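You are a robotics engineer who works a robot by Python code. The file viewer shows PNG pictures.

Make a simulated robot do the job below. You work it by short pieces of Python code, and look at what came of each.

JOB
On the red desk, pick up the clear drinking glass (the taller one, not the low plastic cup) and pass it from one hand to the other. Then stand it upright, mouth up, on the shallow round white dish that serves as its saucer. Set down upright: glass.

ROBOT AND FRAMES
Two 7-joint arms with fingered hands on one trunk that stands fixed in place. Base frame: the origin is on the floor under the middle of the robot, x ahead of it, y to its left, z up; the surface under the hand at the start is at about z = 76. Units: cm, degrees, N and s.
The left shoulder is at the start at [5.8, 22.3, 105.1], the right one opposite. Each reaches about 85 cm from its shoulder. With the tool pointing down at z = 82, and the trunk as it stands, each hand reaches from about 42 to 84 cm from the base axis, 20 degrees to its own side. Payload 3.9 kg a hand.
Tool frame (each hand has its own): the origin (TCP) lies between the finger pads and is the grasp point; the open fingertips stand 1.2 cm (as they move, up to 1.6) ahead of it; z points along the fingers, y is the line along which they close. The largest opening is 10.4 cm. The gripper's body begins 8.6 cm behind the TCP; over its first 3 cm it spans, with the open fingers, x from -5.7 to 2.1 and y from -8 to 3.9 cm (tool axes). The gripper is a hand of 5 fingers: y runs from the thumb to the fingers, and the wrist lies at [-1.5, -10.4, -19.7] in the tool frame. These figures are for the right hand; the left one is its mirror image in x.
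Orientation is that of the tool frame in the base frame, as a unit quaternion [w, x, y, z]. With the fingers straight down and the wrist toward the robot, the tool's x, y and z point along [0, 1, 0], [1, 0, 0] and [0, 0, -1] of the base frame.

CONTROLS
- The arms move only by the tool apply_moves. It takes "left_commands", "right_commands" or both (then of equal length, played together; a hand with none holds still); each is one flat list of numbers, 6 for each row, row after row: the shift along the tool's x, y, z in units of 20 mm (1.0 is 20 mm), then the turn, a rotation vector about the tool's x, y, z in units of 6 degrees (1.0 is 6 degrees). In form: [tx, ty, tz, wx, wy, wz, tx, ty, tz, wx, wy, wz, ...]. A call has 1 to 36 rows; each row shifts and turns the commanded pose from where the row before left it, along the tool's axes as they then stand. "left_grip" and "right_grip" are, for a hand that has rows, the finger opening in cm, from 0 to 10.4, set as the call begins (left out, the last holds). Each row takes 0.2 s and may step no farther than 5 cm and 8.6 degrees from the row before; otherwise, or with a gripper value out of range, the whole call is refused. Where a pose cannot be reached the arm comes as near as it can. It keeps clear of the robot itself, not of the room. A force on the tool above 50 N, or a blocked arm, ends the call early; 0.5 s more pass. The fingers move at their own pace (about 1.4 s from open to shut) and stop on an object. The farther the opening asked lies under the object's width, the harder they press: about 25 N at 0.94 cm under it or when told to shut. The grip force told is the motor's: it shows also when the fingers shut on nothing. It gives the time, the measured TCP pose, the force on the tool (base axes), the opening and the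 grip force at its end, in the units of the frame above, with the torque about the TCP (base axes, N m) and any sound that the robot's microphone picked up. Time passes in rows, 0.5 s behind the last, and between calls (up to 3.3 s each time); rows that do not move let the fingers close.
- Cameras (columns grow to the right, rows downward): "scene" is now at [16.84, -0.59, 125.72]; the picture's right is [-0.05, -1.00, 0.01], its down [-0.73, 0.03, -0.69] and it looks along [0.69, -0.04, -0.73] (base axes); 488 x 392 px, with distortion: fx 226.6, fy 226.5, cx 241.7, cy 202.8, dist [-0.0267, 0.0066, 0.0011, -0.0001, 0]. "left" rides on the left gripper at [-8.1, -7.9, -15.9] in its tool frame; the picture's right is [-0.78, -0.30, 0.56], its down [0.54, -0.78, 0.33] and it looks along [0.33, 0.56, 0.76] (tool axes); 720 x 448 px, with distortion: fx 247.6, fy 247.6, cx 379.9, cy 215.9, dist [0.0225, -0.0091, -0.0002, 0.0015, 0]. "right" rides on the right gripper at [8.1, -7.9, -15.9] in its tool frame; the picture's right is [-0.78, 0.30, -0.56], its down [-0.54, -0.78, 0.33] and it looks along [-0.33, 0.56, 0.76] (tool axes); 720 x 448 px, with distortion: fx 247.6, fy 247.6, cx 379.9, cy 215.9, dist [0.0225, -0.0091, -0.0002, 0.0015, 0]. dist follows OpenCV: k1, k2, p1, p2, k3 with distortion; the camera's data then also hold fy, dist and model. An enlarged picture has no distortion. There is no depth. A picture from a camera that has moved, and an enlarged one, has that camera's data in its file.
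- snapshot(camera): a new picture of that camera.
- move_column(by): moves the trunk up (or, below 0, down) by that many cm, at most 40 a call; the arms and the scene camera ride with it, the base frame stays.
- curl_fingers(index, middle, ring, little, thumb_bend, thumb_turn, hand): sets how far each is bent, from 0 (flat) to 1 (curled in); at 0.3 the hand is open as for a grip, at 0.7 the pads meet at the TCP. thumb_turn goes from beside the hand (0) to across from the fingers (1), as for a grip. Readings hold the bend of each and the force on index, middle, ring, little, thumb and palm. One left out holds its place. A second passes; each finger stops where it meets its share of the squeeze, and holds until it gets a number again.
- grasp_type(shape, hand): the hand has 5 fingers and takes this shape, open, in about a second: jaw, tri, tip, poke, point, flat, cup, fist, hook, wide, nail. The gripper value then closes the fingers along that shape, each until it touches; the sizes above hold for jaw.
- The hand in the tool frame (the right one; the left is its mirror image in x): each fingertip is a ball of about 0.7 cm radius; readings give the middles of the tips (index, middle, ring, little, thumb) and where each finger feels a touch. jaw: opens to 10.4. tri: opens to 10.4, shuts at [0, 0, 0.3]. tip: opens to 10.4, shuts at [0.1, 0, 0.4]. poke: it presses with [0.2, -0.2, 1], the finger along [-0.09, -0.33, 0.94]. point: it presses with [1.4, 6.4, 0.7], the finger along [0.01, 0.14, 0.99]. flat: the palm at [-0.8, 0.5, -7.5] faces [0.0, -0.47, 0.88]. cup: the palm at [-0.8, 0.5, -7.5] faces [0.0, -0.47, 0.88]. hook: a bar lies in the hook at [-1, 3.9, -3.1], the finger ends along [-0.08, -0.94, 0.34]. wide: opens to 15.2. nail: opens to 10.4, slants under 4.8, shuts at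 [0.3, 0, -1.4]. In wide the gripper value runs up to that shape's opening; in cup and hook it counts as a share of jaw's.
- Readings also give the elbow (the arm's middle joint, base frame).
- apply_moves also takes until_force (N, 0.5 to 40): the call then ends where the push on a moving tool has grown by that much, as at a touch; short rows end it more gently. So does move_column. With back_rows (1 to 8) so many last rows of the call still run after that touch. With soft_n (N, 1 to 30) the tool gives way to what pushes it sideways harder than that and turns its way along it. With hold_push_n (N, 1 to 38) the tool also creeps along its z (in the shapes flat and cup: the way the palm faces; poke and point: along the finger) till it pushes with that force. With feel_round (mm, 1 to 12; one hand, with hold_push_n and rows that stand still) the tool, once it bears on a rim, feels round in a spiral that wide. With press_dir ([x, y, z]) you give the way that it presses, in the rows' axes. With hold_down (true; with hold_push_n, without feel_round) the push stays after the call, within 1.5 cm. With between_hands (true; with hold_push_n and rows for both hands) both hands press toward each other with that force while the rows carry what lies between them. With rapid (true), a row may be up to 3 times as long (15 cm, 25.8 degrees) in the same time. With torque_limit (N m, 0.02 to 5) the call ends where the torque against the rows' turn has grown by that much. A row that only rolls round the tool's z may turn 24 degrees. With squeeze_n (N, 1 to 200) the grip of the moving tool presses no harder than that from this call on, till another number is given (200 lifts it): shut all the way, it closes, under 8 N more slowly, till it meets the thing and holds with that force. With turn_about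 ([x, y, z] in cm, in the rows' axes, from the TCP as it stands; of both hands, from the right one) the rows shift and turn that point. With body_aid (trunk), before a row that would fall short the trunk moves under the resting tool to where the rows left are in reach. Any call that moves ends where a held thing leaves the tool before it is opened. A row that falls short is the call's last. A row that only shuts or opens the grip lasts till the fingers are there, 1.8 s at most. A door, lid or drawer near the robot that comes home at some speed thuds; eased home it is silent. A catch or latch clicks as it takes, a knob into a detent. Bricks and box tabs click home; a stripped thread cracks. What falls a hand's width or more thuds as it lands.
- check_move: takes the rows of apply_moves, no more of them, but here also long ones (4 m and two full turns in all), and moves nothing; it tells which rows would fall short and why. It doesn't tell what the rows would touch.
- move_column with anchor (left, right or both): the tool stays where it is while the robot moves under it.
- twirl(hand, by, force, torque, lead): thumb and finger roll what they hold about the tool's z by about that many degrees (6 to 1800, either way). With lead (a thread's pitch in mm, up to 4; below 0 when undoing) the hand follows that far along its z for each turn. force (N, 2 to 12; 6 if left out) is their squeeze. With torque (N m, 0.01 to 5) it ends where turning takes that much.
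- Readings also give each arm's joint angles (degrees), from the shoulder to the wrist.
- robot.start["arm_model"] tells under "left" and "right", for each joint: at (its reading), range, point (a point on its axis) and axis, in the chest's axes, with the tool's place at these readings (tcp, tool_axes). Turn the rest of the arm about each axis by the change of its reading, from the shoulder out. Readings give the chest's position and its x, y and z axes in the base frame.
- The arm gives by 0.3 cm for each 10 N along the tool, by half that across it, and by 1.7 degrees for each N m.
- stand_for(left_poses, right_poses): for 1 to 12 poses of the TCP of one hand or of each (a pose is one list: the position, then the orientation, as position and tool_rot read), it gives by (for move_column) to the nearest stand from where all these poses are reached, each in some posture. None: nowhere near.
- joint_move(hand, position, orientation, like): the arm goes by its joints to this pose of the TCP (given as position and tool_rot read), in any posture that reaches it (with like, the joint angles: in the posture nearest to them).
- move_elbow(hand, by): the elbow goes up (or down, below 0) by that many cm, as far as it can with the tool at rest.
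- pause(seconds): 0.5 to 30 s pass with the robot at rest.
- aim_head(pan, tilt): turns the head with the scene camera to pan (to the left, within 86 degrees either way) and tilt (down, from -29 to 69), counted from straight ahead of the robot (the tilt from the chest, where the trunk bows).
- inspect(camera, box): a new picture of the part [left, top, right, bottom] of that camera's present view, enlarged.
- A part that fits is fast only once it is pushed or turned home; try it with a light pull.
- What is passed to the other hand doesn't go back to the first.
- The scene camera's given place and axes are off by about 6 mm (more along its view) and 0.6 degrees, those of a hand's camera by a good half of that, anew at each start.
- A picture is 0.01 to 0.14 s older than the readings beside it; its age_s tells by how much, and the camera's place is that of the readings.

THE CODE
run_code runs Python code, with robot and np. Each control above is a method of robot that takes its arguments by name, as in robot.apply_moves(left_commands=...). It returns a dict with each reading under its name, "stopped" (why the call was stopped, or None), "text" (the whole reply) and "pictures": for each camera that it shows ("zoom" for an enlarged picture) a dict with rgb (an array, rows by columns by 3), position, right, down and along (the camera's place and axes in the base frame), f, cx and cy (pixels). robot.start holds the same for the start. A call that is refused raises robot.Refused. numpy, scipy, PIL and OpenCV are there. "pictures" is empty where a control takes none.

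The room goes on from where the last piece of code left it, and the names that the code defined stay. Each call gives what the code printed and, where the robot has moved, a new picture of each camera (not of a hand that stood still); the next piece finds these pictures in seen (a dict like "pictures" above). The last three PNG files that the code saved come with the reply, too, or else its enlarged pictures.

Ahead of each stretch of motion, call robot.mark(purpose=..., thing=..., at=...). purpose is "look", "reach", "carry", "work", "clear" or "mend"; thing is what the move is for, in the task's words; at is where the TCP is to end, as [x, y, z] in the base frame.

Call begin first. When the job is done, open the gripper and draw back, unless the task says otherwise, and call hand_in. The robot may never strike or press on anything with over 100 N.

Request:
begin()

```text
The code runs in /workdir/runs/start0.
time_s: 0.0
left_position: [58.68, 14.92, 101.54]
left_tool_rot: [-0.001, 0.707, 0.707, 0.0]
left_ft_force: [-1.0, -1.6, 0.0]
left_torque: [-0.04, -0.02, -0.04]
left_width: 10.39
left_finger_force: 0.1
left_shape: jaw
left_bend: [0.3, 0.3, 0.3, 0.3, 0.3, 0.97]
left_finger forces: [0.1, 0.1, 0.0, 0.0, 0.0, 0.1]
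left_fingertips: [[-0.6, 5.77, 0.3], [1.16, 5.88, 0.47], [2.85, 6.06, -0.02], [4.29, 5.66, -1.92], [-0.07, -5.88, 0.24]]
left_joint angles: [84.0, 19.7, -33.1, 95.1, 37.9, -115.3, 36.8]
left_elbow: [36.3, 32.15, 98.15]
right_position: [51.54, -33.15, 99.55]
right_tool_rot: [0.0, 0.708, 0.706, -0.001]
right_ft_force: [0.6, 0.2, -0.4]
right_torque: [0.0, 0.0, -0.01]
right_width: 10.36
right_finger_force: 0.0
right_shape: jaw
right_bend: [0.3, 0.3, 0.3, 0.3, 0.3, 0.97]
right_finger forces: [0.0, 0.0, 0.0, 0.1, 0.0, 0.0]
right_fingertips: [[0.53, 5.82, 0.38], [-1.15, 5.96, 0.41], [-2.74, 5.92, -0.06], [-4.31, 5.62, -1.85], [-0.08, -5.86, 0.19]]
right_joint angles: [68.6, 44.3, -13.0, 109.3, 52.2, -115.2, 25.0]
right_elbow: [26.96, -44.92, 94.64]
trunk travel left (down, up): [-17.5, 21.6]
chest position: [2.15, -0.01, 105.7]
chest axes: [[0.9856, -0.0003, -0.1689], [0.0004, 1.0, 0.0009], [0.1689, -0.0009, 0.9856]]
head pan, tilt: [-2.9, 36.8]
at 0 s; pictures: scene, right, left
```

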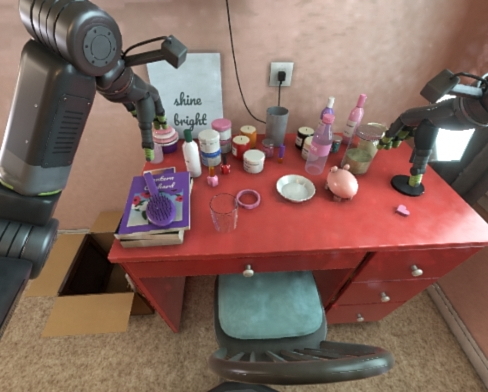

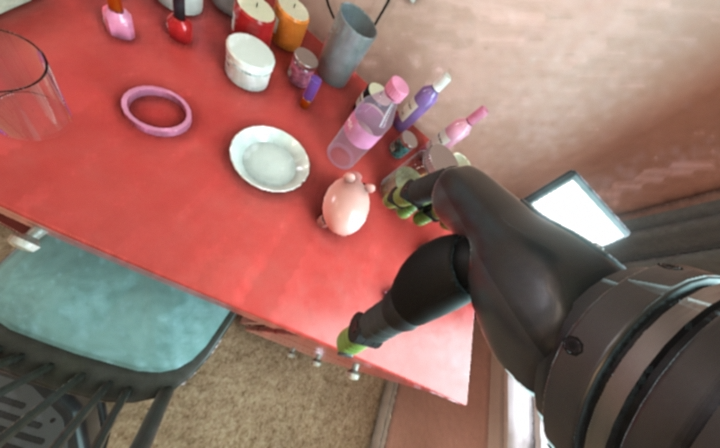

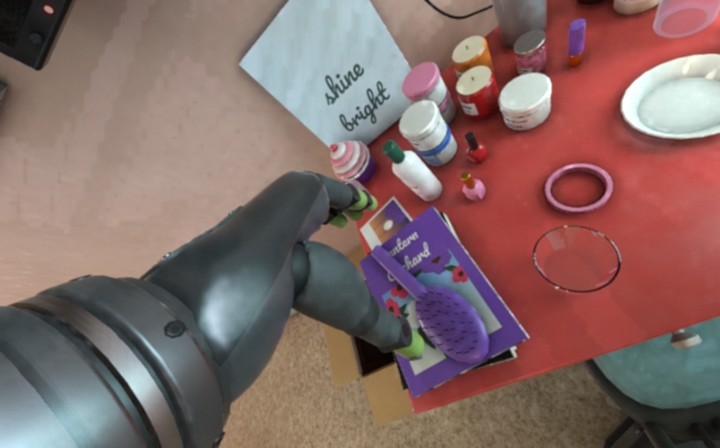

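```python
import json
s=robot.start
print(s.keys())
for k,v in s['pictures'].items():
    print(k,{a:b for a,b in v.items() if a!='rgb'})
print(s['arm_model'])
z1=robot.inspect(camera='scene',box=[180,150,340,270])
print({a:b for a,b in z1['pictures']['zoom'].items() if a!='rgb'}, z1['pictures']['zoom']['rgb'].shape)
z2=robot.inspect(camera='scene',box=[100,60,300,260])
z3=robot.inspect(camera='scene',box=[260,60,460,260])
```

```text
dict_keys(['stopped', 'text', 'time_s', 'left_position', 'left_tool_rot', 'left_ft_force', 'left_torque', 'left_width', 'left_finger_force', 'left_shape', 'left_bend', 'left_finger forces', 'left_fingertips', 'left_joint angles', 'left_elbow', 'right_position', 'right_tool_rot', 'right_ft_force', 'right_torque', 'right_width', 'right_finger_force', 'right_shape', 'right_bend', 'right_finger forces', 'right_fingertips', 'right_joint angles', 'right_elbow', 'trunk travel left (down, up)', 'chest position', 'chest axes', 'head pan, tilt', 'pictures', 'arm_model'])
scene {'position': array([ 16.84,  -0.59, 125.72]), 'right': array([-0.0505, -0.9987,  0.0077]), 'down': array([-0.7255,  0.0314, -0.6875]), 'along': array([ 0.6864, -0.0403, -0.7261]), 'f': 226.6, 'cx': 241.7, 'cy': 202.8, 'fy': 226.5, 'dist': array([-0.0267,  0.0066,  0.0011, -0.0001,  0.    ]), 'model': 'radial', 'age_s': 0.03}
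right {'position': array([ 43.64, -24.99, 115.57]), 'right': array([ 0.2951, -0.7773,  0.5556]), 'down': array([-0.7775, -0.5333, -0.3333]), 'along': array([ 0.5553, -0.3336, -0.7618]), 'f': 247.6, 'cx': 379.9, 'cy': 215.9, 'fy': 247.6, 'dist': array([ 0.0225, -0.0091, -0.0002,  0.0015,  0.    ]), 'model': 'radial', 'age_s': 0.033}
left {'position': array([ 50.69,   6.78, 117.38]), 'right': array([-0.2967, -0.7755, -0.5573]), 'down': array([-0.7771,  0.5353, -0.3311]), 'along': array([ 0.5551,  0.3348, -0.7614]), 'f': 247.6, 'cx': 379.9, 'cy': 215.9, 'fy': 247.6, 'dist': array([ 0.0225, -0.0091, -0.0002,  0.0015,  0.    ]), 'model': 'radial', 'age_s': 0.031}
{'left': {'at': [84.01, 19.69, -33.07, 95.09, 37.91, -115.29, 36.79], 'range': [[-66.0, 170.0], [-23.0, 147.0], [-147.0, 147.0], [2.0, 144.0], [-164.0, 164.0], [-115.0, 115.0], [-172.0, 172.0]], 'point': [[3.74, 15.45, 0.02], [3.74, 22.4, 0.01], [12.94, 25.7, -0.93], [34.96, 32.4, -1.51], [38.65, 27.74, 6.39], [42.44, 16.62, 23.26], [46.45, 16.61, 19.5]], 'axis': [[-0.0001, -1.0, 0.0009], [0.1019, 0.0008, 0.9948], [-0.9367, -0.3366, 0.0962], [0.2251, -0.7895, -0.5709], [-0.184, 0.541, -0.8207], [-0.4103, -0.801, -0.4361], [-0.729, 0.0008, 0.6845]], 'slides': [False, False, False, False, False, False, False], 'tcp': [56.09, 15.1, 5.6], 'tool_axes': [[0.0004, 1.0, -0.0007], [0.9854, -0.0003, 0.1703], [0.1703, -0.0008, -0.9854]]}, 'right': {'at': [68.56, 44.32, -12.96, 109.3, 52.18, -115.17, 24.99], 'range': [[-66.0, 170.0], [-23.0, 147.0], [-147.0, 147.0], [2.0, 144.0], [-164.0, 164.0], [-115.0, 115.0], [-172.0, 172.0]], 'point': [[3.73, -15.26, 0.04], [3.73, -22.21, 0.05], [10.28, -29.08, -2.5], [26.57, -44.79, -6.74], [30.59, -42.3, 1.93], [35.76, -34.42, 20.21], [39.77, -34.43, 16.44]], 'axis': [[-0.0001, -1.0, 0.0009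], [-0.3633, -0.0007, -0.9317], [0.6665, -0.699, -0.2593], [-0.553, -0.6968, 0.4569], [0.2517, 0.383, 0.8888], [0.2883, -0.9063, 0.3089], [0.7291, -0.0014, -0.6844]], 'slides': [False, False, False, False, False, False, False], 'tcp': [49.42, -32.95, 2.55], 'tool_axes': [[0.0009, 1.0, -0.001], [0.9854, -0.0007, 0.1704], [0.1704, -0.0012, -0.9854]]}}
{'position': array([ 16.84,  -0.59, 125.72]), 'right': array([-0.0505, -0.9987,  0.0077]), 'down': array([-0.7255,  0.0314, -0.6875]), 'along': array([ 0.6864, -0.0403, -0.7261]), 'f': 687.3, 'cx': 187.8, 'cy': 174.1, 'age_s': 0.03} (392, 488, 3)
at 0 s; pictures: 002_zoom.png, 003_zoom.png, 004_zoom.png
```

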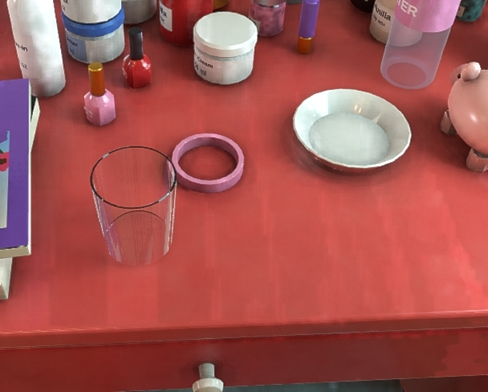

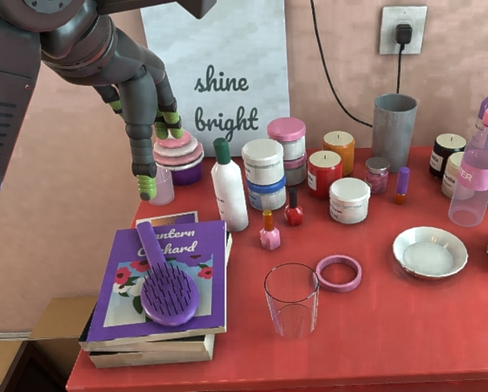

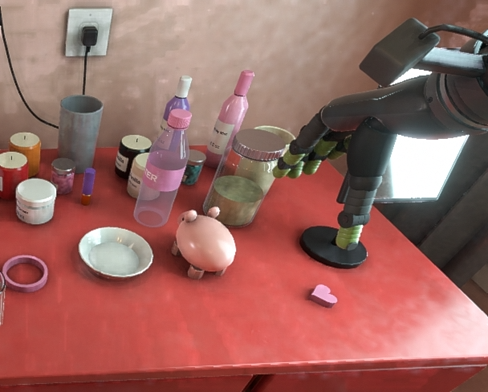

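```python
from PIL import Image
import cv2
Z={}
def zoom(cam,box,name):
    z=robot.inspect(camera=cam,box=box)['pictures']['zoom']
    Z[name]=z
    Image.fromarray(z['rgb']).save(name+'.png')
    print(name,z['rgb'].shape,z['f'],z['cx'],z['cy'])
    return z
zoom('scene',[190,180,262,240],'gs')
zoom('left',[490,200,660,310],'gl')
zoom('right',[0,10,170,160],'gr')
```

```text
gs (392, 488, 3) 1477.6 346.5 148.8
gl (450, 720, 3) 1019.9 -431.0 65.1
gr (450, 720, 3) 714.2 1148.6 609.4
at 0 s; pictures: gs.png, gl.png, gr.png
```

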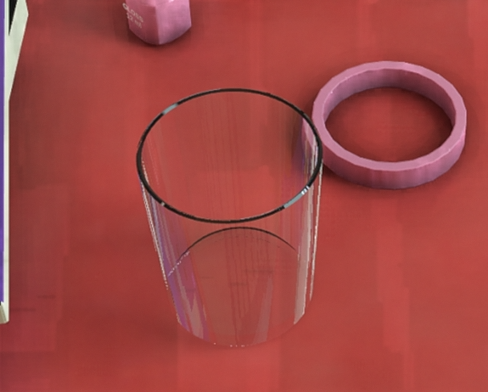

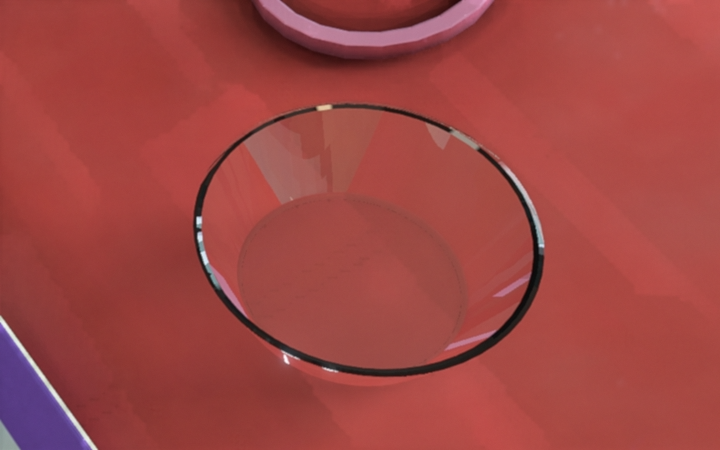

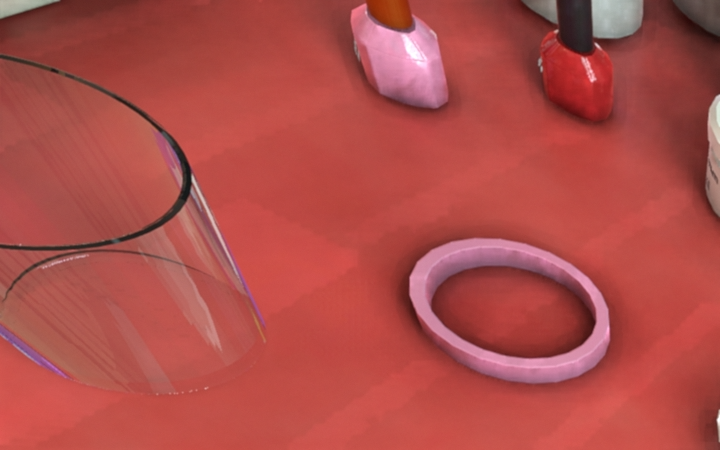

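```python
from scipy.optimize import least_squares
from scipy.spatial.transform import Rotation as Rot
def ray(p,u,v):
    if 'dist' in p and p.get('dist') is not None:
        K=np.array([[p['f'],0,p['cx']],[0,p.get('fy',p['f']),p['cy']],[0,0,1]])
        x,y=cv2.undistortPoints(np.array([[[u,v]]],float),K,np.array(p['dist']))[0,0]
    else:
        x=(u-p['cx'])/p['f'];y=(v-p['cy'])/p['f']
    d=x*np.array(p['right'])+y*np.array(p['down'])+np.array(p['along'])
    return np.array(p['position']),d/np.linalg.norm(d)
def onz(p,u,v,z):
    o,d=ray(p,u,v); return o+d*(z-o[2])/d[2]
def proj(p,X):
    X=np.atleast_2d(X)-np.array(p['position'])
    c=np.stack([X@p['right'],X@p['down'],X@p['along']],1)
    if 'dist' in p and p.get('dist') is not None:
        K=np.array([[p['f'],0,p['cx']],[0,p.get('fy',p['f']),p['cy']],[0,0,1]])
        return cv2.projectPoints(c,np.zeros(3),np.zeros(3),K,np.array(p['dist']))[0][:,0]
    return np.stack([p['cx']+p['f']*c[:,0]/c[:,2],p['cy']+p['f']*c[:,1]/c[:,2]],1)
def tri(obs):
    A=np.zeros((3,3));b=np.zeros(3)
    for p,u,v in obs:
        o,d=ray(p,u,v);M=np.eye(3)-np.outer(d,d);A+=M;b+=M@o
    X=np.linalg.solve(A,b)
    return X,[np.round(np.linalg.norm(np.cross(X-ray(p,u,v)[0],ray(p,u,v)[1])),2) for p,u,v in obs]
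def fitcirc(sets,x0):
    def res(q):
        r=[]
        for p,pts in sets:
            for u,v in pts:
                X=onz(p,u,v,q[2]); r.append(np.hypot(X[0]-q[0],X[1]-q[1])-q[3])
        return r
    o=least_squares(res,x0);return o.x,np.std(o.fun)
rs=[(138,160),(150,125),(180,102),(232,89),(280,100),(310,122),(322,155),(308,190),(270,214),(225,222),(180,213),(150,190)]
rl=[(197,228),(210,175),(250,130),(325,105),(400,113),(465,140),(520,190),(542,255),(520,315),(465,357),(385,373),(300,357),(240,315),(208,270)]
rr=[(0,57),(60,72),(120,99),(165,135),(187,175),(175,210),(130,237),(60,248),(0,246)]
print(fitcirc([(Z['gs'],rs),(Z['gl'],rl),(Z['gr'],rr)],[52,4,86,4]))
print(fitcirc([(Z['gs'],rs),(Z['gl'],rl)],[52,4,86,4]))
print(fitcirc([(Z['gr'],rr),(Z['gl'],rl)],[52,4,86,4]))
print(fitcirc([(Z['gr'],rr),(Z['gs'],rs)],[52,4,86,4]))
zoom('scene',[265,160,325,210],'ds')
zoom('left',[600,40,720,150],'dl')
zoom('right',[210,115,330,200],'dr')
```

```text
(array([55.94853731,  1.98894982, 84.5316163 ,  3.5061587 ]), np.float64(0.24413722542833852))
(array([56.04980914,  1.88873092, 84.1342854 ,  3.52836645]), np.float64(0.1952212956185601))
(array([55.99718924,  2.17207221, 84.63528697,  3.51893878]), np.float64(0.09522274110427091))
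(array([55.71519996,  1.74462055, 84.86253649,  3.5088642 ]), np.float64(0.2587230500374058))
ds (392, 488, 3) 1763.5 -172.3 335.2
dl (450, 720, 3) 1014.9 -773.1 715.2
dr (450, 720, 3) 1313.9 940.3 533.4
at 0 s; pictures: ds.png, dl.png, dr.png
```

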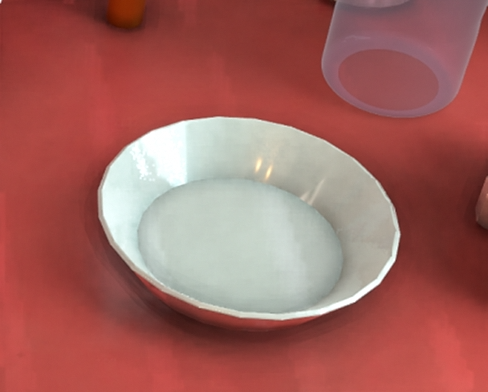

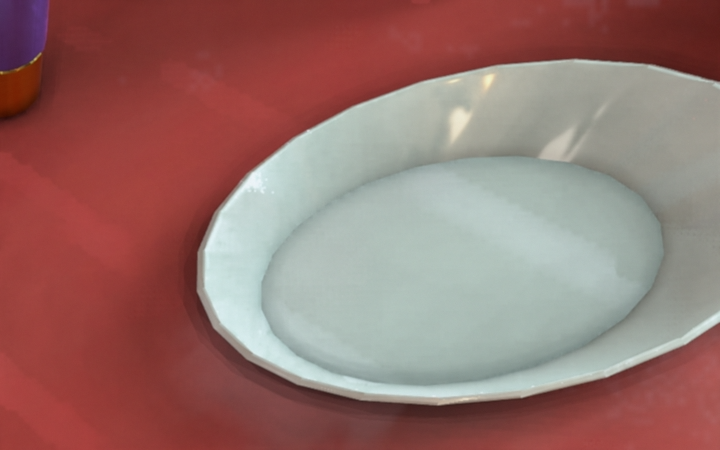

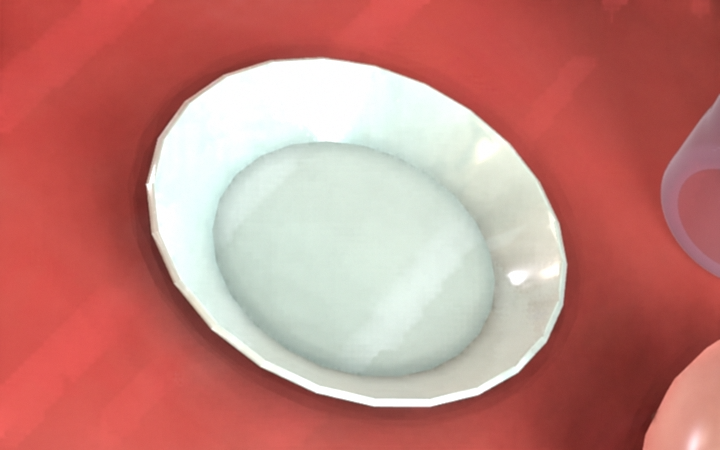

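```python
ds=[(99,192),(106,167),(127,146),(154,129),(186,119),(220,117),(258,119),(295,128),(330,143),(360,162),(382,185),(395,208),(399,235),(395,258),(380,283),(355,302),(320,314),(280,319),(240,316),(200,306),(165,291),(135,270),(111,243),(100,216)]
dl=[(198,290),(199,253),(216,211),(249,173),(297,137),(355,105),(425,80),(500,65),(578,59),(650,65),(715,82),(686,343),(607,376),(525,395),(443,404),(365,400),(300,385),(250,360),(215,328)]
dr=[(147,184),(158,140),(186,101),(225,74),(272,61),(322,58),(375,66),(425,85),(470,110),(510,143),(540,182),(559,222),(566,265),(562,305),(547,342),(520,372),(480,394),(430,406),(376,406),(318,393),(262,368),(212,330),(175,284),(152,233)]
S=[(Z['ds'],ds),(Z['dl'],dl),(Z['dr'],dr)]
for ss in (S,S[1:],S[:2],[S[0],S[2]]): print('rim',fitcirc(ss,[65,-17,78,5]))
fs=[(138,232),(150,203),(185,184),(230,178),(280,188),(320,212),(342,250),(335,285),(310,305)]
fl=[(261,295),(280,245),(340,197),(420,167),(500,156),(580,166),(640,195),(663,240),(645,295),(590,343),(510,374),(420,385),(340,372),(285,342)]
fr=[(214,230),(228,185),(270,152),(325,142),(390,155),(450,192),(485,240),(495,290),(478,338),(435,368),(380,377),(320,365),(262,328),(226,280)]
S=[(Z['ds'],fs),(Z['dl'],fl),(Z['dr'],fr)]
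for ss in (S,S[1:],S[:2],[S[0],S[2]]): print('floor',fitcirc(ss,[65,-17,76,4]))
# inner floor of glass
bs=[(168,275),(190,245),(215,231),(242,227),(270,233),(297,250)]
bl=[(238,275),(250,232),(285,203),(335,194),(390,207),(440,243),(464,290),(455,335)]
br=[(5,297),(25,270),(60,255),(105,250),(160,257),(210,273),(248,296)]
S=[(Z['gs'],bs),(Z['gl'],bl),(Z['gr'],br)]
for ss in (S,S[1:],S[:2],[S[0],S[2]]): print('gfloor',fitcirc(ss,[56,2,77,3]))
for z in (75,75.5,76):
    print(z,onz(Z['gs'],238,346,z),onz(Z['gr'],170,394,z),onz(Z['gr'],266,340,z),onz(Z['gr'],70,379,z))
# bangle top
print(fitcirc([(Z['gs'],[(313,112),(325,82),(360,64),(400,62),(440,76),(463,103),(464,130),(445,158),(400,171),(355,165)]),(Z['gr'],[(410,280),(425,255),(480,238),(545,250),(590,283),(610,320),(595,355),(540,371),(480,358),(430,322)])],[60,-4,77,3]))
```

```text
rim (array([ 68.0825797 , -20.03925813,  78.07300274,   6.00120602]), np.float64(0.22228985673189008))
rim (array([ 68.17602659, -19.86352289,  78.07191507,   6.00317316]), np.float64(0.15949155706838217))
rim (array([ 68.10721667, -20.2366582 ,  77.84042449,   6.00920557]), np.float64(0.17300339607146886))
rim (array([ 68.02971343, -20.10784354,  78.21735258,   5.98577545]), np.float64(0.21653591038484024))
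floor (array([ 68.13612818, -20.03707048,  76.17903392,   4.17087121]), np.float64(0.2132715287354181))
floor (array([ 68.1512395 , -19.88966426,  76.28262113,   4.16124461]), np.float64(0.1560852488223579))
floor (array([ 68.18227487, -20.25564548,  75.84014463,   4.21468504]), np.float64(0.14425465434524665))
floor (array([ 68.05636432, -20.11549341,  76.43242767,   4.1255434 ]), np.float64(0.22132851192651587))
gfloor (array([56.07450323,  2.08240661, 76.72400295,  2.84824551]), np.float64(0.23389564958310516))
gfloor (array([56.12858266,  2.18091641, 76.82335822,  2.85217799]), np.float64(0.13293158470848523))
gfloor (array([56.17237895,  1.94577191, 76.33080755,  2.81039954]), np.float64(0.16977193761176926))
gfloor (array([55.92588357,  1.89817172, 76.70129557,  3.03754239]), np.float64(0.2628264175162836))
75 [53.60763083  1.71695433 75.        ] [54.63244477  0.45747975 75.        ] [58.4823184   0.41121274 75.        ] [53.43245405  2.51213956 75.        ]
75.5 [53.2451739   1.69421227 75.5       ] [54.49696973  0.1438554  75.5       ] [58.29939607  0.0981586  75.5       ] [53.31176815  2.17319281 75.5       ]
76 [52.88271697  1.67147021 76.        ] [54.36149469 -0.16976895 76.        ] [58.11647373 -0.21489554 76.        ] [53.19108225  1.83424605 76.        ]
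(array([64.9326603 , -5.15363167, 77.35116158,  3.60975888]), np.float64(0.25745886301235393))
at 0 s; pictures: none, as the robot has not moved
```

```python
zoom('scene',[105,155,225,255],'bs')
zoom('left',[340,180,580,420],'bl')
zoom('scene',[290,110,400,210],'ps')
```

```text
bs (392, 488, 3) 878.7 544.0 187.7
bl (450, 720, 3) 468.4 211.1 67.8
ps (392, 488, 3) 872.1 -158.7 363.7
at 0 s; pictures: bs.png, bl.png, ps.png
```

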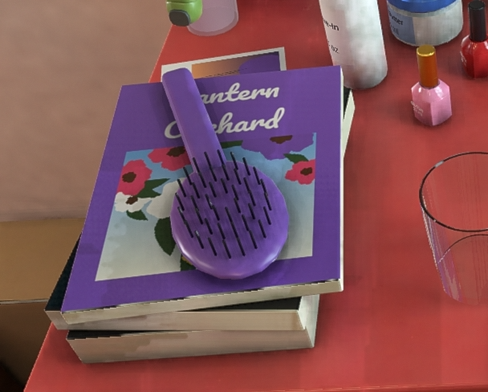

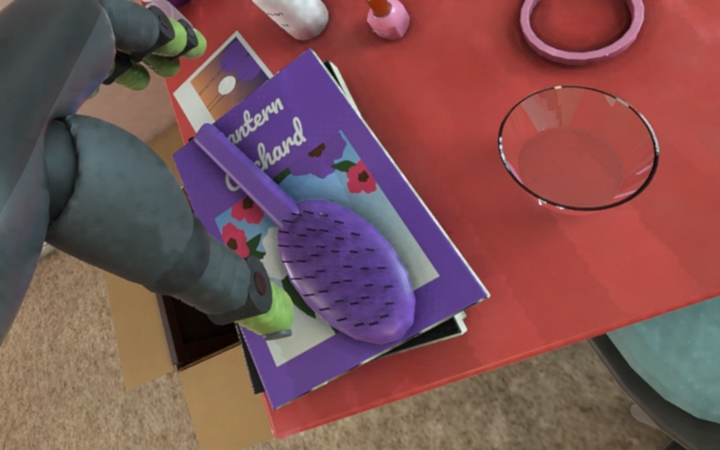

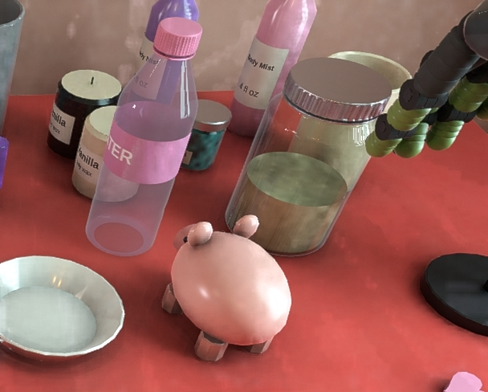

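```python
zoom('right',[240,65,480,245],'pr')
zoom('scene',[190,250,410,392],'cs')
zoom('right',[0,220,300,448],'cr')
```

```text
pr (450, 720, 3) 623.0 410.0 376.8
cs (392, 488, 3) 492.4 114.0 -65.4
cr (450, 720, 3) 469.1 754.4 -7.8
at 0 s; pictures: pr.png, cs.png, cr.png
```

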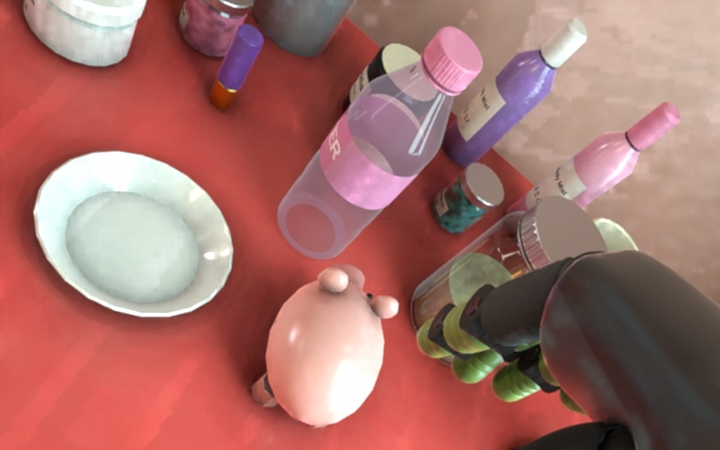

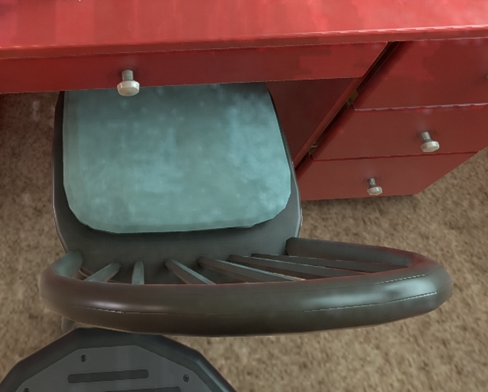

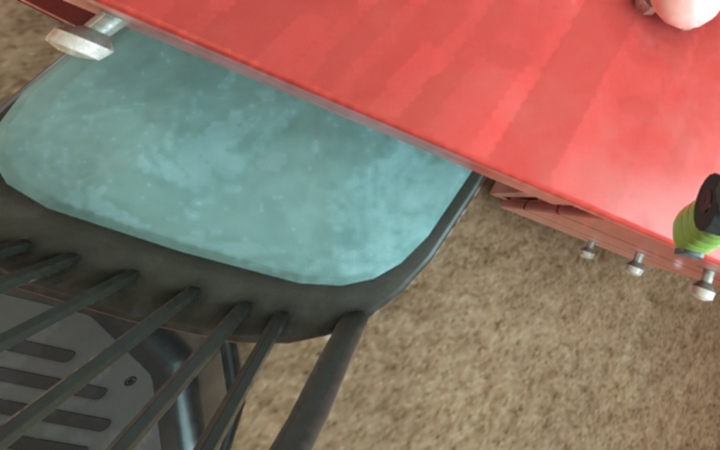

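```python
np.set_printoptions(precision=2,suppress=True)
print('book near right',tri([(Z['bs'],341,279),(Z['bl'],487,296)]))
print('book far right',tri([(Z['bs'],341,66),(Z['bl'],311,49)]))
print('book near left',tri([(Z['bs'],62,311),(Z['bl'],273,408)]))
print('book2 far right',tri([(Z['bs'],351,92),(Z['bl'],330,62)]))
print('photo corner',tri([(Z['bs'],285,48),(Z['bl'],237,31)]))
print('polish top',tri([(Z['bs'],426,49),(robot.start['pictures']['left'],465,176)]))
print('bottle cap',tri([(Z['ps'],180,26),(Z['pr'],459,52)]))
print('bottle base',tri([(Z['ps'],119,236),(Z['pr'],309,226)]))
print('pig ear',tri([(Z['ps'],200,233),(Z['pr'],333,280)]),tri([(Z['ps'],246,226),(Z['pr'],385,306)]))
print('pig body',tri([(Z['ps'],232,288),(Z['pr'],325,352)]))
P0=robot.start['pictures']
for uv in [(110,260),(250,255),(400,249),(487,245)]: print('edge',onz(P0['scene'],*uv,75.9))
for z in (80,85,90,95):
    print('chair',z,[onz(Z['cs'],u,v,z) for u,v in [(60,290),(250,305),(435,275)]])
zoom('scene',[60,30,200,170],'hs')
zoom('scene',[360,60,488,200],'hs2')
zoom('left',[200,150,450,400],'hl')
```

```text
book near right (array([50.8 , 10.34, 82.09]), [np.float64(0.36), np.float64(0.36)])
book far right (array([72.15, 12.57, 81.88]), [np.float64(0.27), np.float64(0.27)])
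book near left (array([49.13, 26.69, 82.26]), [np.float64(0.32), np.float64(0.32)])
book2 far right (array([71.02, 11.95, 80.13]), [np.float64(0.28), np.float64(0.28)])
photo corner (array([83.94, 20.25, 74.89]), [np.float64(0.37), np.float64(0.37)])
polish top (array([73.29,  5.88, 82.39]), [np.float64(0.27), np.float64(0.27)])
bottle cap (array([ 78.42, -29.15,  96.18]), [np.float64(0.13), np.float64(0.13)])
bottle base (array([ 78.3 , -29.07,  76.75]), [np.float64(0.3), np.float64(0.3)])
pig ear (array([ 69.56, -31.41,  83.74]), [np.float64(0.22), np.float64(0.22)]) (array([ 70.51, -35.46,  83.56]), [np.float64(0.23), np.float64(0.23)])
pig body (array([ 66.59, -33.89,  80.58]), [np.float64(0.25), np.float64(0.25)])
edge [46.08 29.86 75.9 ]
edge [45.98 -4.52 75.9 ]
edge [ 45.81 -43.36  75.9 ]
edge [ 45.82 -67.65  75.9 ]
chair 80 [array([23.13,  2.84, 80.  ]), array([ 21.51, -11.37,  80.  ]), array([ 22.65, -26.18,  80.  ])]
chair 85 [array([22.44,  2.47, 85.  ]), array([ 21.  , -10.19,  85.  ]), array([ 22.01, -23.38,  85.  ])]
chair 90 [array([21.75,  2.09, 90.  ]), array([20.49, -9.01, 90.  ]), array([ 21.38, -20.58,  90.  ])]
chair 95 [array([21.07,  1.72, 95.  ]), array([19.98, -7.83, 95.  ]), array([ 20.74, -17.79,  95.  ])]
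hs (392, 488, 3) 613.4 552.7 480.7
hs2 (392, 488, 3) 614.5 -222.6 399.5
hl (450, 720, 3) 449.0 458.7 119.2
at 0 s; pictures: hs.png, hs2.png, hl.png
```

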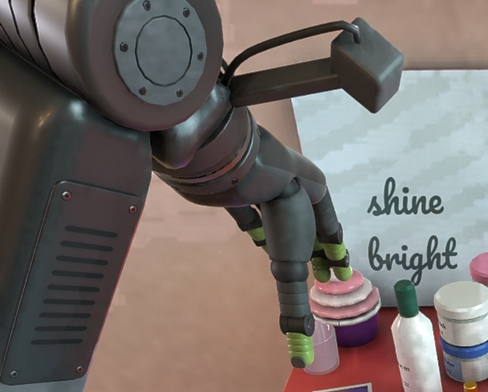

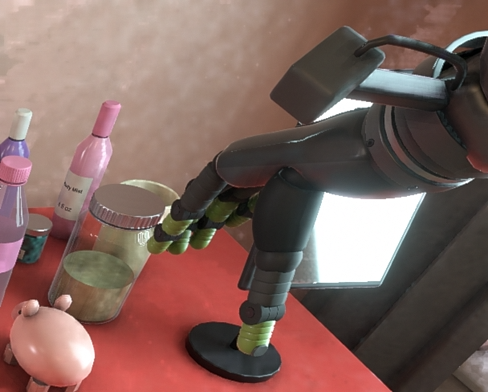

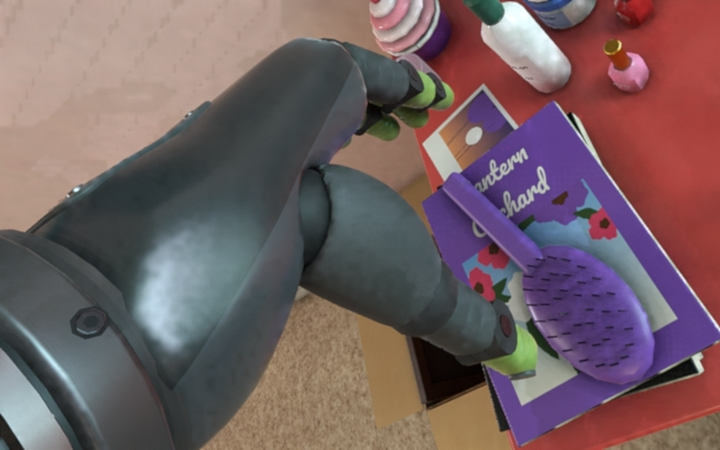

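```python
def q2R(q): return Rot.from_quat([q[1],q[2],q[3],q[0]]).as_matrix()
def R2q(R):
    q=Rot.from_matrix(R).as_quat(); return [q[3],q[0],q[1],q[2]]
def ori(hand,a,th):
    a,th=np.radians([a,th])
    z=np.array([np.cos(th)*np.cos(a),np.cos(th)*np.sin(a),-np.sin(th)])
    y=np.array([-np.sin(a),np.cos(a),0.])*(1 if hand=='left' else -1)
    return np.stack([np.cross(y,z),y,z],1)
def pose(r,h): return np.array(r[h+'_position'],float),q2R(r[h+'_tool_rot'])
def rows(p,R,seq):
    out=[]
    for p2,R2 in seq:
        t=R.T@(np.array(p2)-p);w=np.degrees(Rot.from_matrix(R.T@R2).as_rotvec())
        out+=list(t/2)+list(w/6);p,R=np.array(p2),R2
    return [float(x) for x in out]
def slerp(R0,R1,s): return R0@Rot.from_rotvec(s*Rot.from_matrix(R0.T@R1).as_rotvec()).as_matrix()
def bez(P,s):
    P=[np.array(p,float) for p in P]
    while len(P)>1: P=[a*(1-s)+b*s for a,b in zip(P[:-1],P[1:])]
    return P[0]
def ease(s): return 0.35*s+0.65*(s*s*(3-2*s))
def path(P,R0,R1,n,rot_end=1.0,rot_start=0.0):
    return [(bez(P,ease(i/n)),slerp(R0,R1,ease(np.clip((i/n-rot_start)/(rot_end-rot_start),0,1)))) for i in range(1,n+1)]
def steps(c):
    c=np.array(c).reshape(-1,6);return np.linalg.norm(c[:,:3],axis=1).max()*2,np.linalg.norm(c[:,3:],axis=1).max()*6
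cur=robot.start
G=np.array([56.05,2.1,75.9]);D=np.array([68.15,-19.95,76.3])
# chair post
def plane(p,a,b):
    o,d1=ray(p,*a);_,d2=ray(p,*b);n=np.cross(d1,d2);return o,n/np.linalg.norm(n)
o,n=plane(Z['cr'],(350,318),(292,446))
for uv in [(294,247),(360,255),(420,266)]:
    c,d=ray(Z['cs'],*uv);print('post',c+d*((o-c)@n)/(d@n))
Rp=ori('right',45,40);Rh=ori('right',80,40);Lh=ori('left',-90,50)
pp=G+[0,0,3.8]
pR,RR=pose(cur,'right');pL,RL=pose(cur,'left')
c=rows(pR,RR,[(pp-10*Rp[:,2],Rp),(pp,Rp),(pp+[0,0,5],Rp),([55,-5,90],Rh)])
r=robot.check_move(right_commands=c);print(r['text'])
c=rows(pL,RL,[(np.array([55,-5,94])-8*Lh[:,2],Lh),([55,-5,94],Lh),(D+[0,0,14],Lh),(D+[0,0,7.8],Lh)])
r=robot.check_move(left_commands=c);print(r['text']);print(r.keys())
```

```text
post [ 31.   -26.87  46.66]
post [ 26.8  -27.92  64.11]
post [ 24.13 -28.57  73.95]
every row is in reach
right fingertips at the last pose, as now bent (base frame): [[60.6, -5.3, 90.5], [60.5, -6.3, 89.1], [60.3, -7.6, 88.1], [59.7, -10.0, 88.1], [49.0, -3.7, 90.1]]
every row is in reach
left fingertips at the last pose, as now bent (base frame): [[73.7, -20.5, 84.4], [73.8, -19.3, 83.3], [73.9, -17.7, 82.5], [73.6, -15.4, 83.0], [62.0, -20.0, 84.1]]
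dict_keys(['stopped', 'text', 'every row is in reach', 'left fingertips at the last pose, as now bent (base frame)', 'pictures'])
at 0 s; pictures: scene
```

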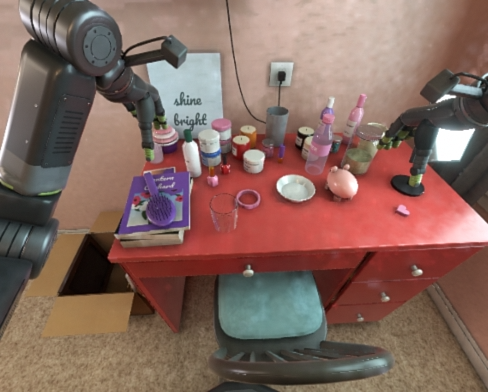

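```python
def show(r,hands=('left','right')):
    print('t',r['time_s'],'stopped',r['stopped'])
    for h in hands:
        for k in ('position','tool_rot','ft_force','torque','width','finger_force','bend','finger forces','fingertips','joint angles','elbow'):
            print(' ',h,k,r.get(h+'_'+k))
    for k in r:
        if 'touch' in k or 'sound' in k: print(k,r[k])
fR=np.array([np.cos(np.pi/4),np.sin(np.pi/4),0])
pp=G+[0,0,3.9]-0.4*fR
pre=pp-8*Rp[:,2]
robot.mark(purpose='reach',thing='clear drinking glass',at=pre.tolist())
cur=robot.grasp_type(shape='tri',hand='right');show(cur,['right'])
pR,RR=pose(cur,'right')
seq=path([pR,[49,-21,98],pp-15*Rp[:,2],pre],RR,Rp,14,rot_end=0.93)
c=rows(pR,RR,seq);print(steps(c))
print(robot.check_move(right_commands=c)['text'])
```

```text
t 0.9 stopped None
  right position [51.57, -33.11, 99.51]
  right tool_rot [-0.001, 0.707, 0.707, 0.0]
  right ft_force [0.0, 0.0, 0.0]
  right torque [0.01, 0.03, -0.04]
  right width 10.2
  right finger_force 0.1
  right bend [0.31, 0.3, 0.92, 0.92, 0.3, 0.97]
  right finger forces [0.1, 0.1, 0.1, 0.0, 0.0, 0.0]
  right fingertips [[0.85, 5.77, 0.29], [-0.88, 5.89, 0.39], [-2.56, -0.7, -4.96], [-3.63, -0.85, -5.63], [-0.08, -5.86, 0.19]]
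  right joint angles [68.5, 44.3, -13.0, 109.3, 52.2, -115.2, 25.0]
  right elbow [26.96, -44.92, 94.64]
(np.float64(3.6633552482332488), np.float64(6.7322604427085615))
every row is in reach
right fingertips at the last pose, as now bent (base frame): [[55.9, -6.0, 85.6], [55.2, -6.8, 84.2], [46.9, -5.8, 86.4], [45.8, -6.5, 85.9], [47.2, 1.8, 85.0]]
at 1 s; pictures: scene
```

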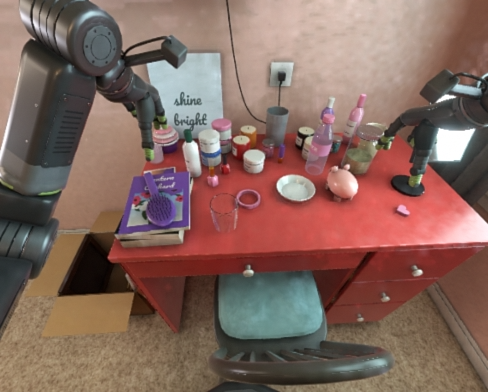

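```python
pp=G+[0,0,3.1]-0.4*fR
pre=pp-8.5*Rp[:,2]
robot.mark(purpose='reach',thing='clear drinking glass',at=pre.tolist())
seq=path([pR,[49,-21,98],pp-15*Rp[:,2],pre],RR,Rp,14,rot_end=0.93)
c=rows(pR,RR,seq);print(steps(c))
cur=robot.apply_moves(right_commands=c);show(cur,['right']);print(pre)
```

```text
(np.float64(3.6913275355050277), np.float64(6.7322604427085615))
t 5.0 stopped None
  right position [51.13, -2.88, 84.61]
  right tool_rot [-0.16, 0.837, 0.349, 0.391]
  right ft_force [-0.6, -0.2, 0.3]
  right torque [0.01, -0.02, 0.0]
  right width 10.2
  right finger_force 0.1
  right bend [0.31, 0.3, 0.95, 0.96, 0.3, 0.97]
  right finger forces [0.1, 0.1, 0.0, 0.1, 0.0, 0.0]
  right fingertips [[0.85, 5.77, 0.29], [-0.88, 5.89, 0.39], [-2.52, -0.72, -5.49], [-3.58, -0.79, -6.17], [-0.01, -6.03, 0.16]]
  right joint angles [48.1, 21.4, -56.7, 127.0, -6.2, -97.7, 120.9]
  right elbow [26.0, -32.39, 81.56]
[51.16 -2.79 84.46]
at 5 s; pictures: scene, right
```

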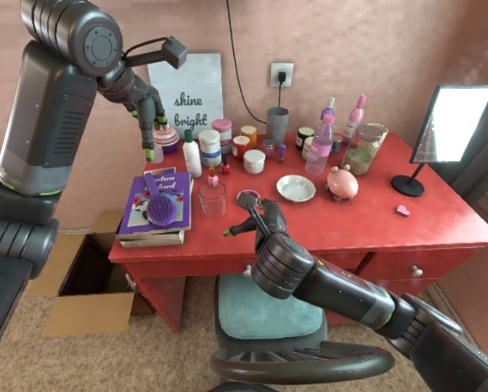

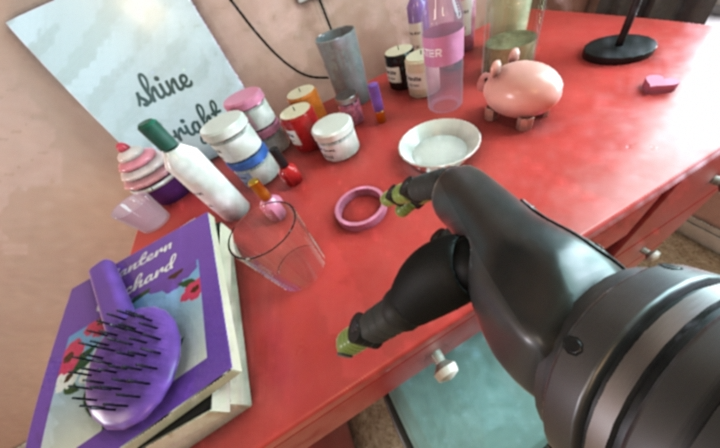

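```python
print(cur['text'])
zoom('scene',[180,165,260,230],'gs2')
zoom('right',[200,185,380,305],'gr2')
zoom('left',[470,150,660,290],'gl2')
```

```text
time_s: 5.0
left_position: [58.6, 15.14, 101.53]
left_tool_rot: [-0.001, 0.707, 0.707, -0.001]
left_ft_force: [-0.3, -0.3, -0.1]
left_torque: [0.01, 0.01, 0.02]
left_width: 10.39
left_finger_force: 0.0
left_shape: jaw
left_bend: [0.3, 0.3, 0.3, 0.3, 0.3, 0.97]
left_finger forces: [0.0, 0.0, 0.0, 0.0, 0.0, 0.0]
left_fingertips: [[-0.6, 5.77, 0.3], [1.16, 5.88, 0.47], [2.85, 6.06, -0.02], [4.29, 5.66, -1.92], [-0.07, -5.88, 0.24]]
left_joint angles: [83.9, 19.7, -33.2, 94.9, 37.9, -115.2, 36.7]
left_elbow: [36.3, 32.15, 98.15]
right_position: [51.13, -2.88, 84.61]
right_tool_rot: [-0.16, 0.837, 0.349, 0.391]
right_ft_force: [-0.6, -0.2, 0.3]
right_torque: [0.01, -0.02, 0.0]
right_width: 10.2
right_finger_force: 0.1
right_shape: tri
right_bend: [0.31, 0.3, 0.95, 0.96, 0.3, 0.97]
right_finger forces: [0.1, 0.1, 0.0, 0.1, 0.0, 0.0]
right_fingertips: [[0.85, 5.77, 0.29], [-0.88, 5.89, 0.39], [-2.52, -0.72, -5.49], [-3.58, -0.79, -6.17], [-0.01, -6.03, 0.16]]
right_joint angles: [48.1, 21.4, -56.7, 127.0, -6.2, -97.7, 120.9]
right_elbow: [26.0, -32.39, 81.56]
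right joints allow a turn about the tool's z of: [30.0, -360.0]
trunk travel left (down, up): [-17.5, 21.6]
chest position: [2.05, -0.12, 105.69]
chest axes: [[0.9858, 0.0, -0.168], [0.0, 1.0, -0.0002], [0.168, 0.0002, 0.9858]]
head pan, tilt: [-2.9, 36.8]
gs2 (392, 488, 3) 1362.3 374.7 227.8
gr2 (450, 720, 3) 930.5 695.6 115.9
gl2 (450, 720, 3) 800.4 -229.0 211.7
at 5 s; pictures: gs2.png, gr2.png, gl2.png
```

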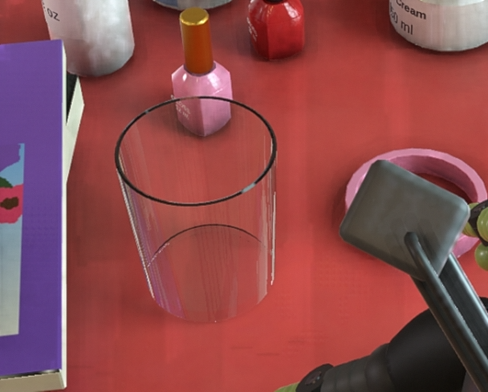

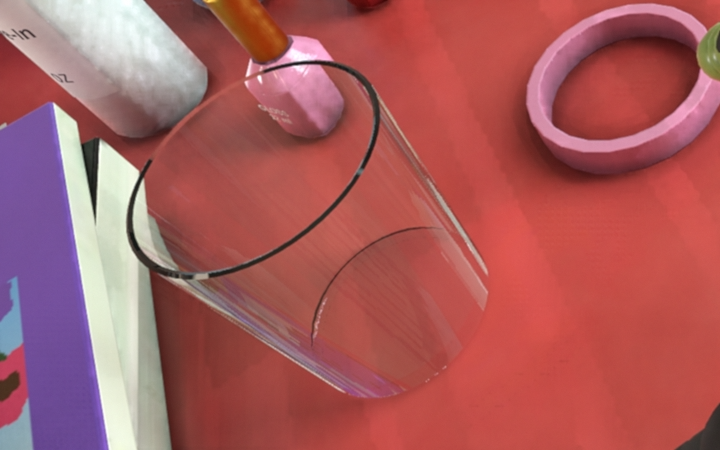

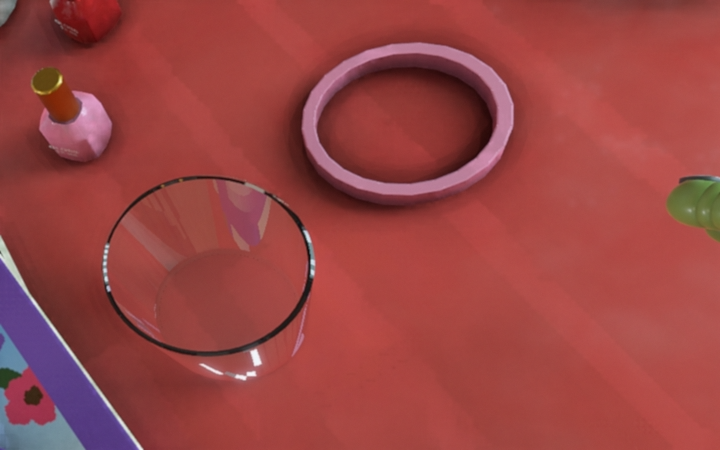

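```python
a=robot.start['pictures']['scene']['rgb'].astype(int);sn=robot.snapshot(camera='scene')['pictures']['scene'];b=sn['rgb'].astype(int)
print(sn['position'],sn['along'])
d=np.clip(np.abs(a-b).sum(2)*2,0,255).astype(np.uint8)
Image.fromarray(d).resize((976,784)).save('diff.png')
zoom('scene',[280,260,488,392],'el')
Image.fromarray(robot.snapshot(camera='left')['pictures']['left']['rgb']).save('l.png')
```

```text
[ 16.77  -0.45 125.79] [ 0.69 -0.04 -0.73]
el (392, 488, 3) 515.9 -87.4 -87.2
at 5 s; pictures: diff.png, el.png, l.png
```

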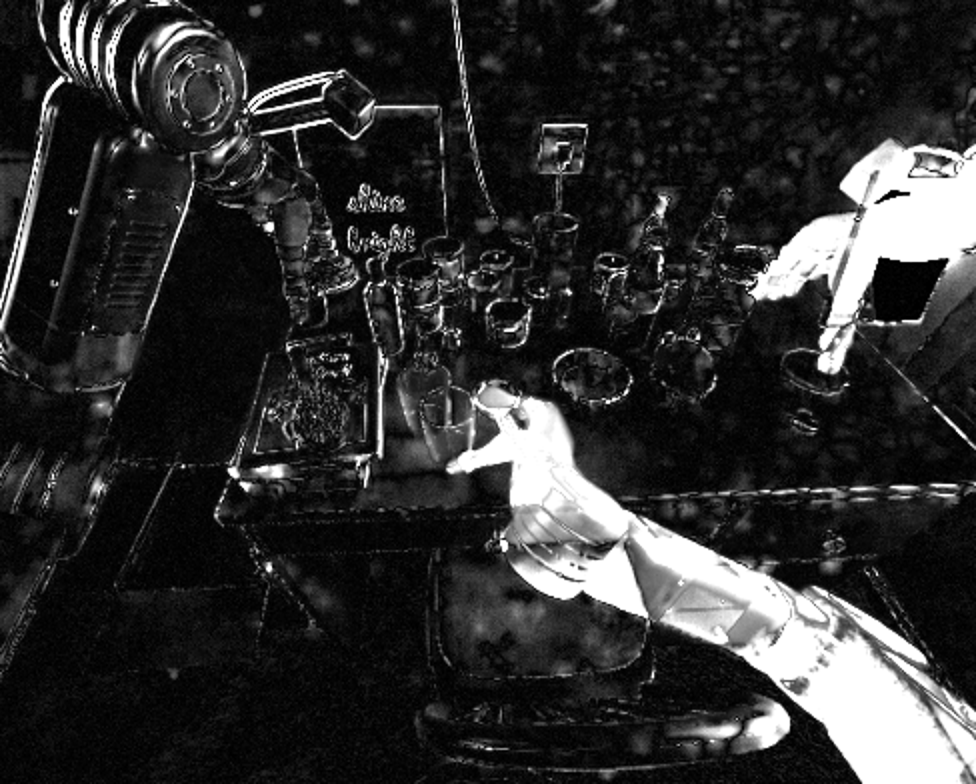

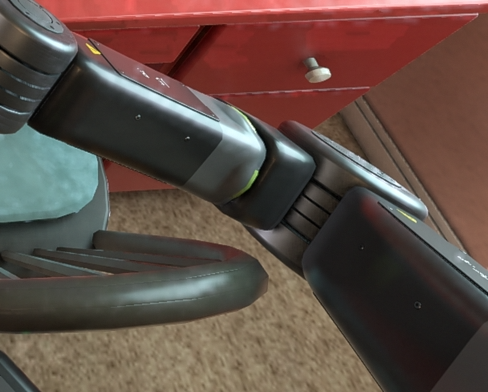

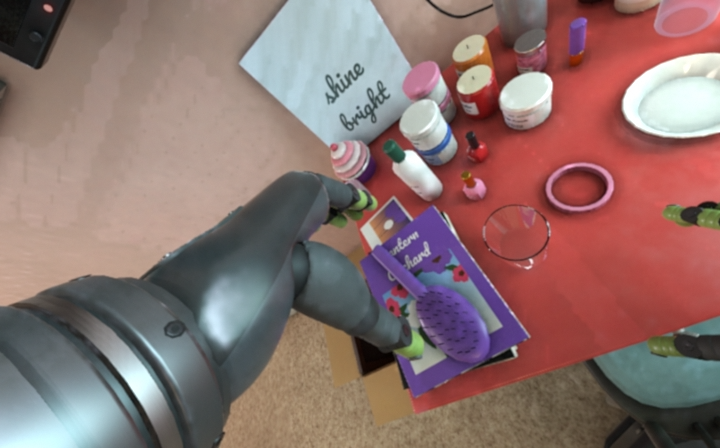

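```python
rs=[(116,155),(125,130),(155,107),(200,97),(245,105),(270,128),(276,152),(265,177),(235,197),(190,205),(150,197),(125,180)]
rr=[(130,225),(137,185),(150,161),(250,75),(300,63),(345,67),(370,88),(378,120),(362,170),(320,220),(260,260),(200,276),(160,270),(138,252)]
rl=[(105,270),(115,228),(150,193),(200,178),(250,186),(290,212),(313,260),(303,305),(265,340),(210,354),(155,342),(118,310)]
S=[(Z['gs2'],rs),(Z['gl2'],rl),(Z['gr2'],rr)]
for ss in (S,S[1:],S[:2],[S[0],S[2]]): print('rim',fitcirc(ss,[60,5,85,3.5]))
for s_ in S:
    o=least_squares(lambda q:[np.hypot(*(onz(s_[0],u,v,84.6)[:2]-q[:2]))-q[2] for u,v in s_[1]],[60,5,3.5]);print(o.x)
print('floor',fitcirc([(Z['gs2'],[(147,263),(165,238),(205,225),(240,229),(262,243)]),(Z['gr2'],[(312,345),(320,300),(345,265),(385,237),(415,229),(440,229)]),(Z['gl2'],[(156,305),(168,272),(200,253),(230,249),(270,262),(293,287)])],[60,5,76.7,3]))
print([onz(Z['gr2'],u,v,75.9) for u,v in [(360,396),(400,393),(440,370),(470,338),(488,300)]])
rp=seen['right'] if 'right' in seen else cur['pictures']['right']
rp=cur['pictures']['right']
print('book corners',tri([(Z['bl'],487,296),(rp,230,371)]),tri([(Z['bl'],311,49),(rp,208,213)]))
print('low books',[onz(rp,u,v,75.9) for u,v in [(251,404),(243,330),(237,265)]])
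print('bangle',fitcirc([(Z['gl2'],[(302,125),(318,83),(360,55),(420,42),(470,55),(505,88),(512,125),(490,165),(440,190),(385,196),(335,178)]),(Z['gr2'],[(528,95),(545,52),(590,18),(645,4),(690,15),(680,108),(640,140),(590,152),(545,138)])],[65,-5,77,3.6]))
```

```text
rim (array([61.09,  5.13, 84.57,  3.49]), np.float64(0.18433482202928267))
rim (array([61.15,  5.26, 84.6 ,  3.47]), np.float64(0.08580269591309231))
rim (array([61.29,  5.11, 84.17,  3.52]), np.float64(0.17973590474628662))
rim (array([59.91,  4.72, 85.57,  3.34]), np.float64(0.08204281928117933))
[60.89  4.82  3.5 ]
[61.1   5.38  3.46]
[61.2   5.18  3.5 ]
floor (array([61.4 ,  5.25, 76.48,  2.85]), np.float64(0.13199179781938108))
[array([59.22,  7.35, 75.9 ]), array([58.54,  6.13, 75.9 ]), array([58.54,  4.74, 75.9 ]), array([59.04,  3.52, 75.9 ]), array([60.02,  2.55, 75.9 ])]
Traceback (most recent call last):
  File "code13", line 12, in <module>
    rp=cur['pictures']['right']
       ~~~~~~~~~~~~~~~^^^^^^^^^
KeyError: 'right'
at 5 s; pictures: none, as the robot has not moved
```

```python
rp=robot.snapshot(camera='right')['pictures']['right']
print('book corners',tri([(Z['bl'],487,296),(rp,230,371)]),tri([(Z['bl'],311,49),(rp,208,213)]))
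print('low books',[onz(rp,u,v,75.9) for u,v in [(251,404),(243,330),(237,265)]])
print('bangle',fitcirc([(Z['gl2'],[(302,125),(318,83),(360,55),(420,42),(470,55),(505,88),(512,125),(490,165),(440,190),(385,196),(335,178)]),(Z['gr2'],[(528,95),(545,52),(590,18),(645,4),(690,15),(680,108),(640,140),(590,152),(545,138)])],[65,-5,77,3.6]))
zoom('right',[150,190,400,440],'br2')
zoom('left',[560,300,720,448],'cl2')
```

```text
book corners (array([50.74, 10.67, 82.31]), [np.float64(0.0), np.float64(0.0)]) (array([71.89, 12.69, 82.32]), [np.float64(0.09), np.float64(0.09)])
low books [array([50.3 , 13.26, 75.9 ]), array([57.77, 13.41, 75.9 ]), array([67.57, 13.46, 75.9 ])]
bangle (array([64.8 , -4.85, 77.59,  3.49]), np.float64(0.12948777297528222))
br2 (450, 720, 3) 449.3 548.8 46.8
cl2 (450, 720, 3) 740.8 -413.8 -247.7
at 5 s; pictures: br2.png, cl2.png
```

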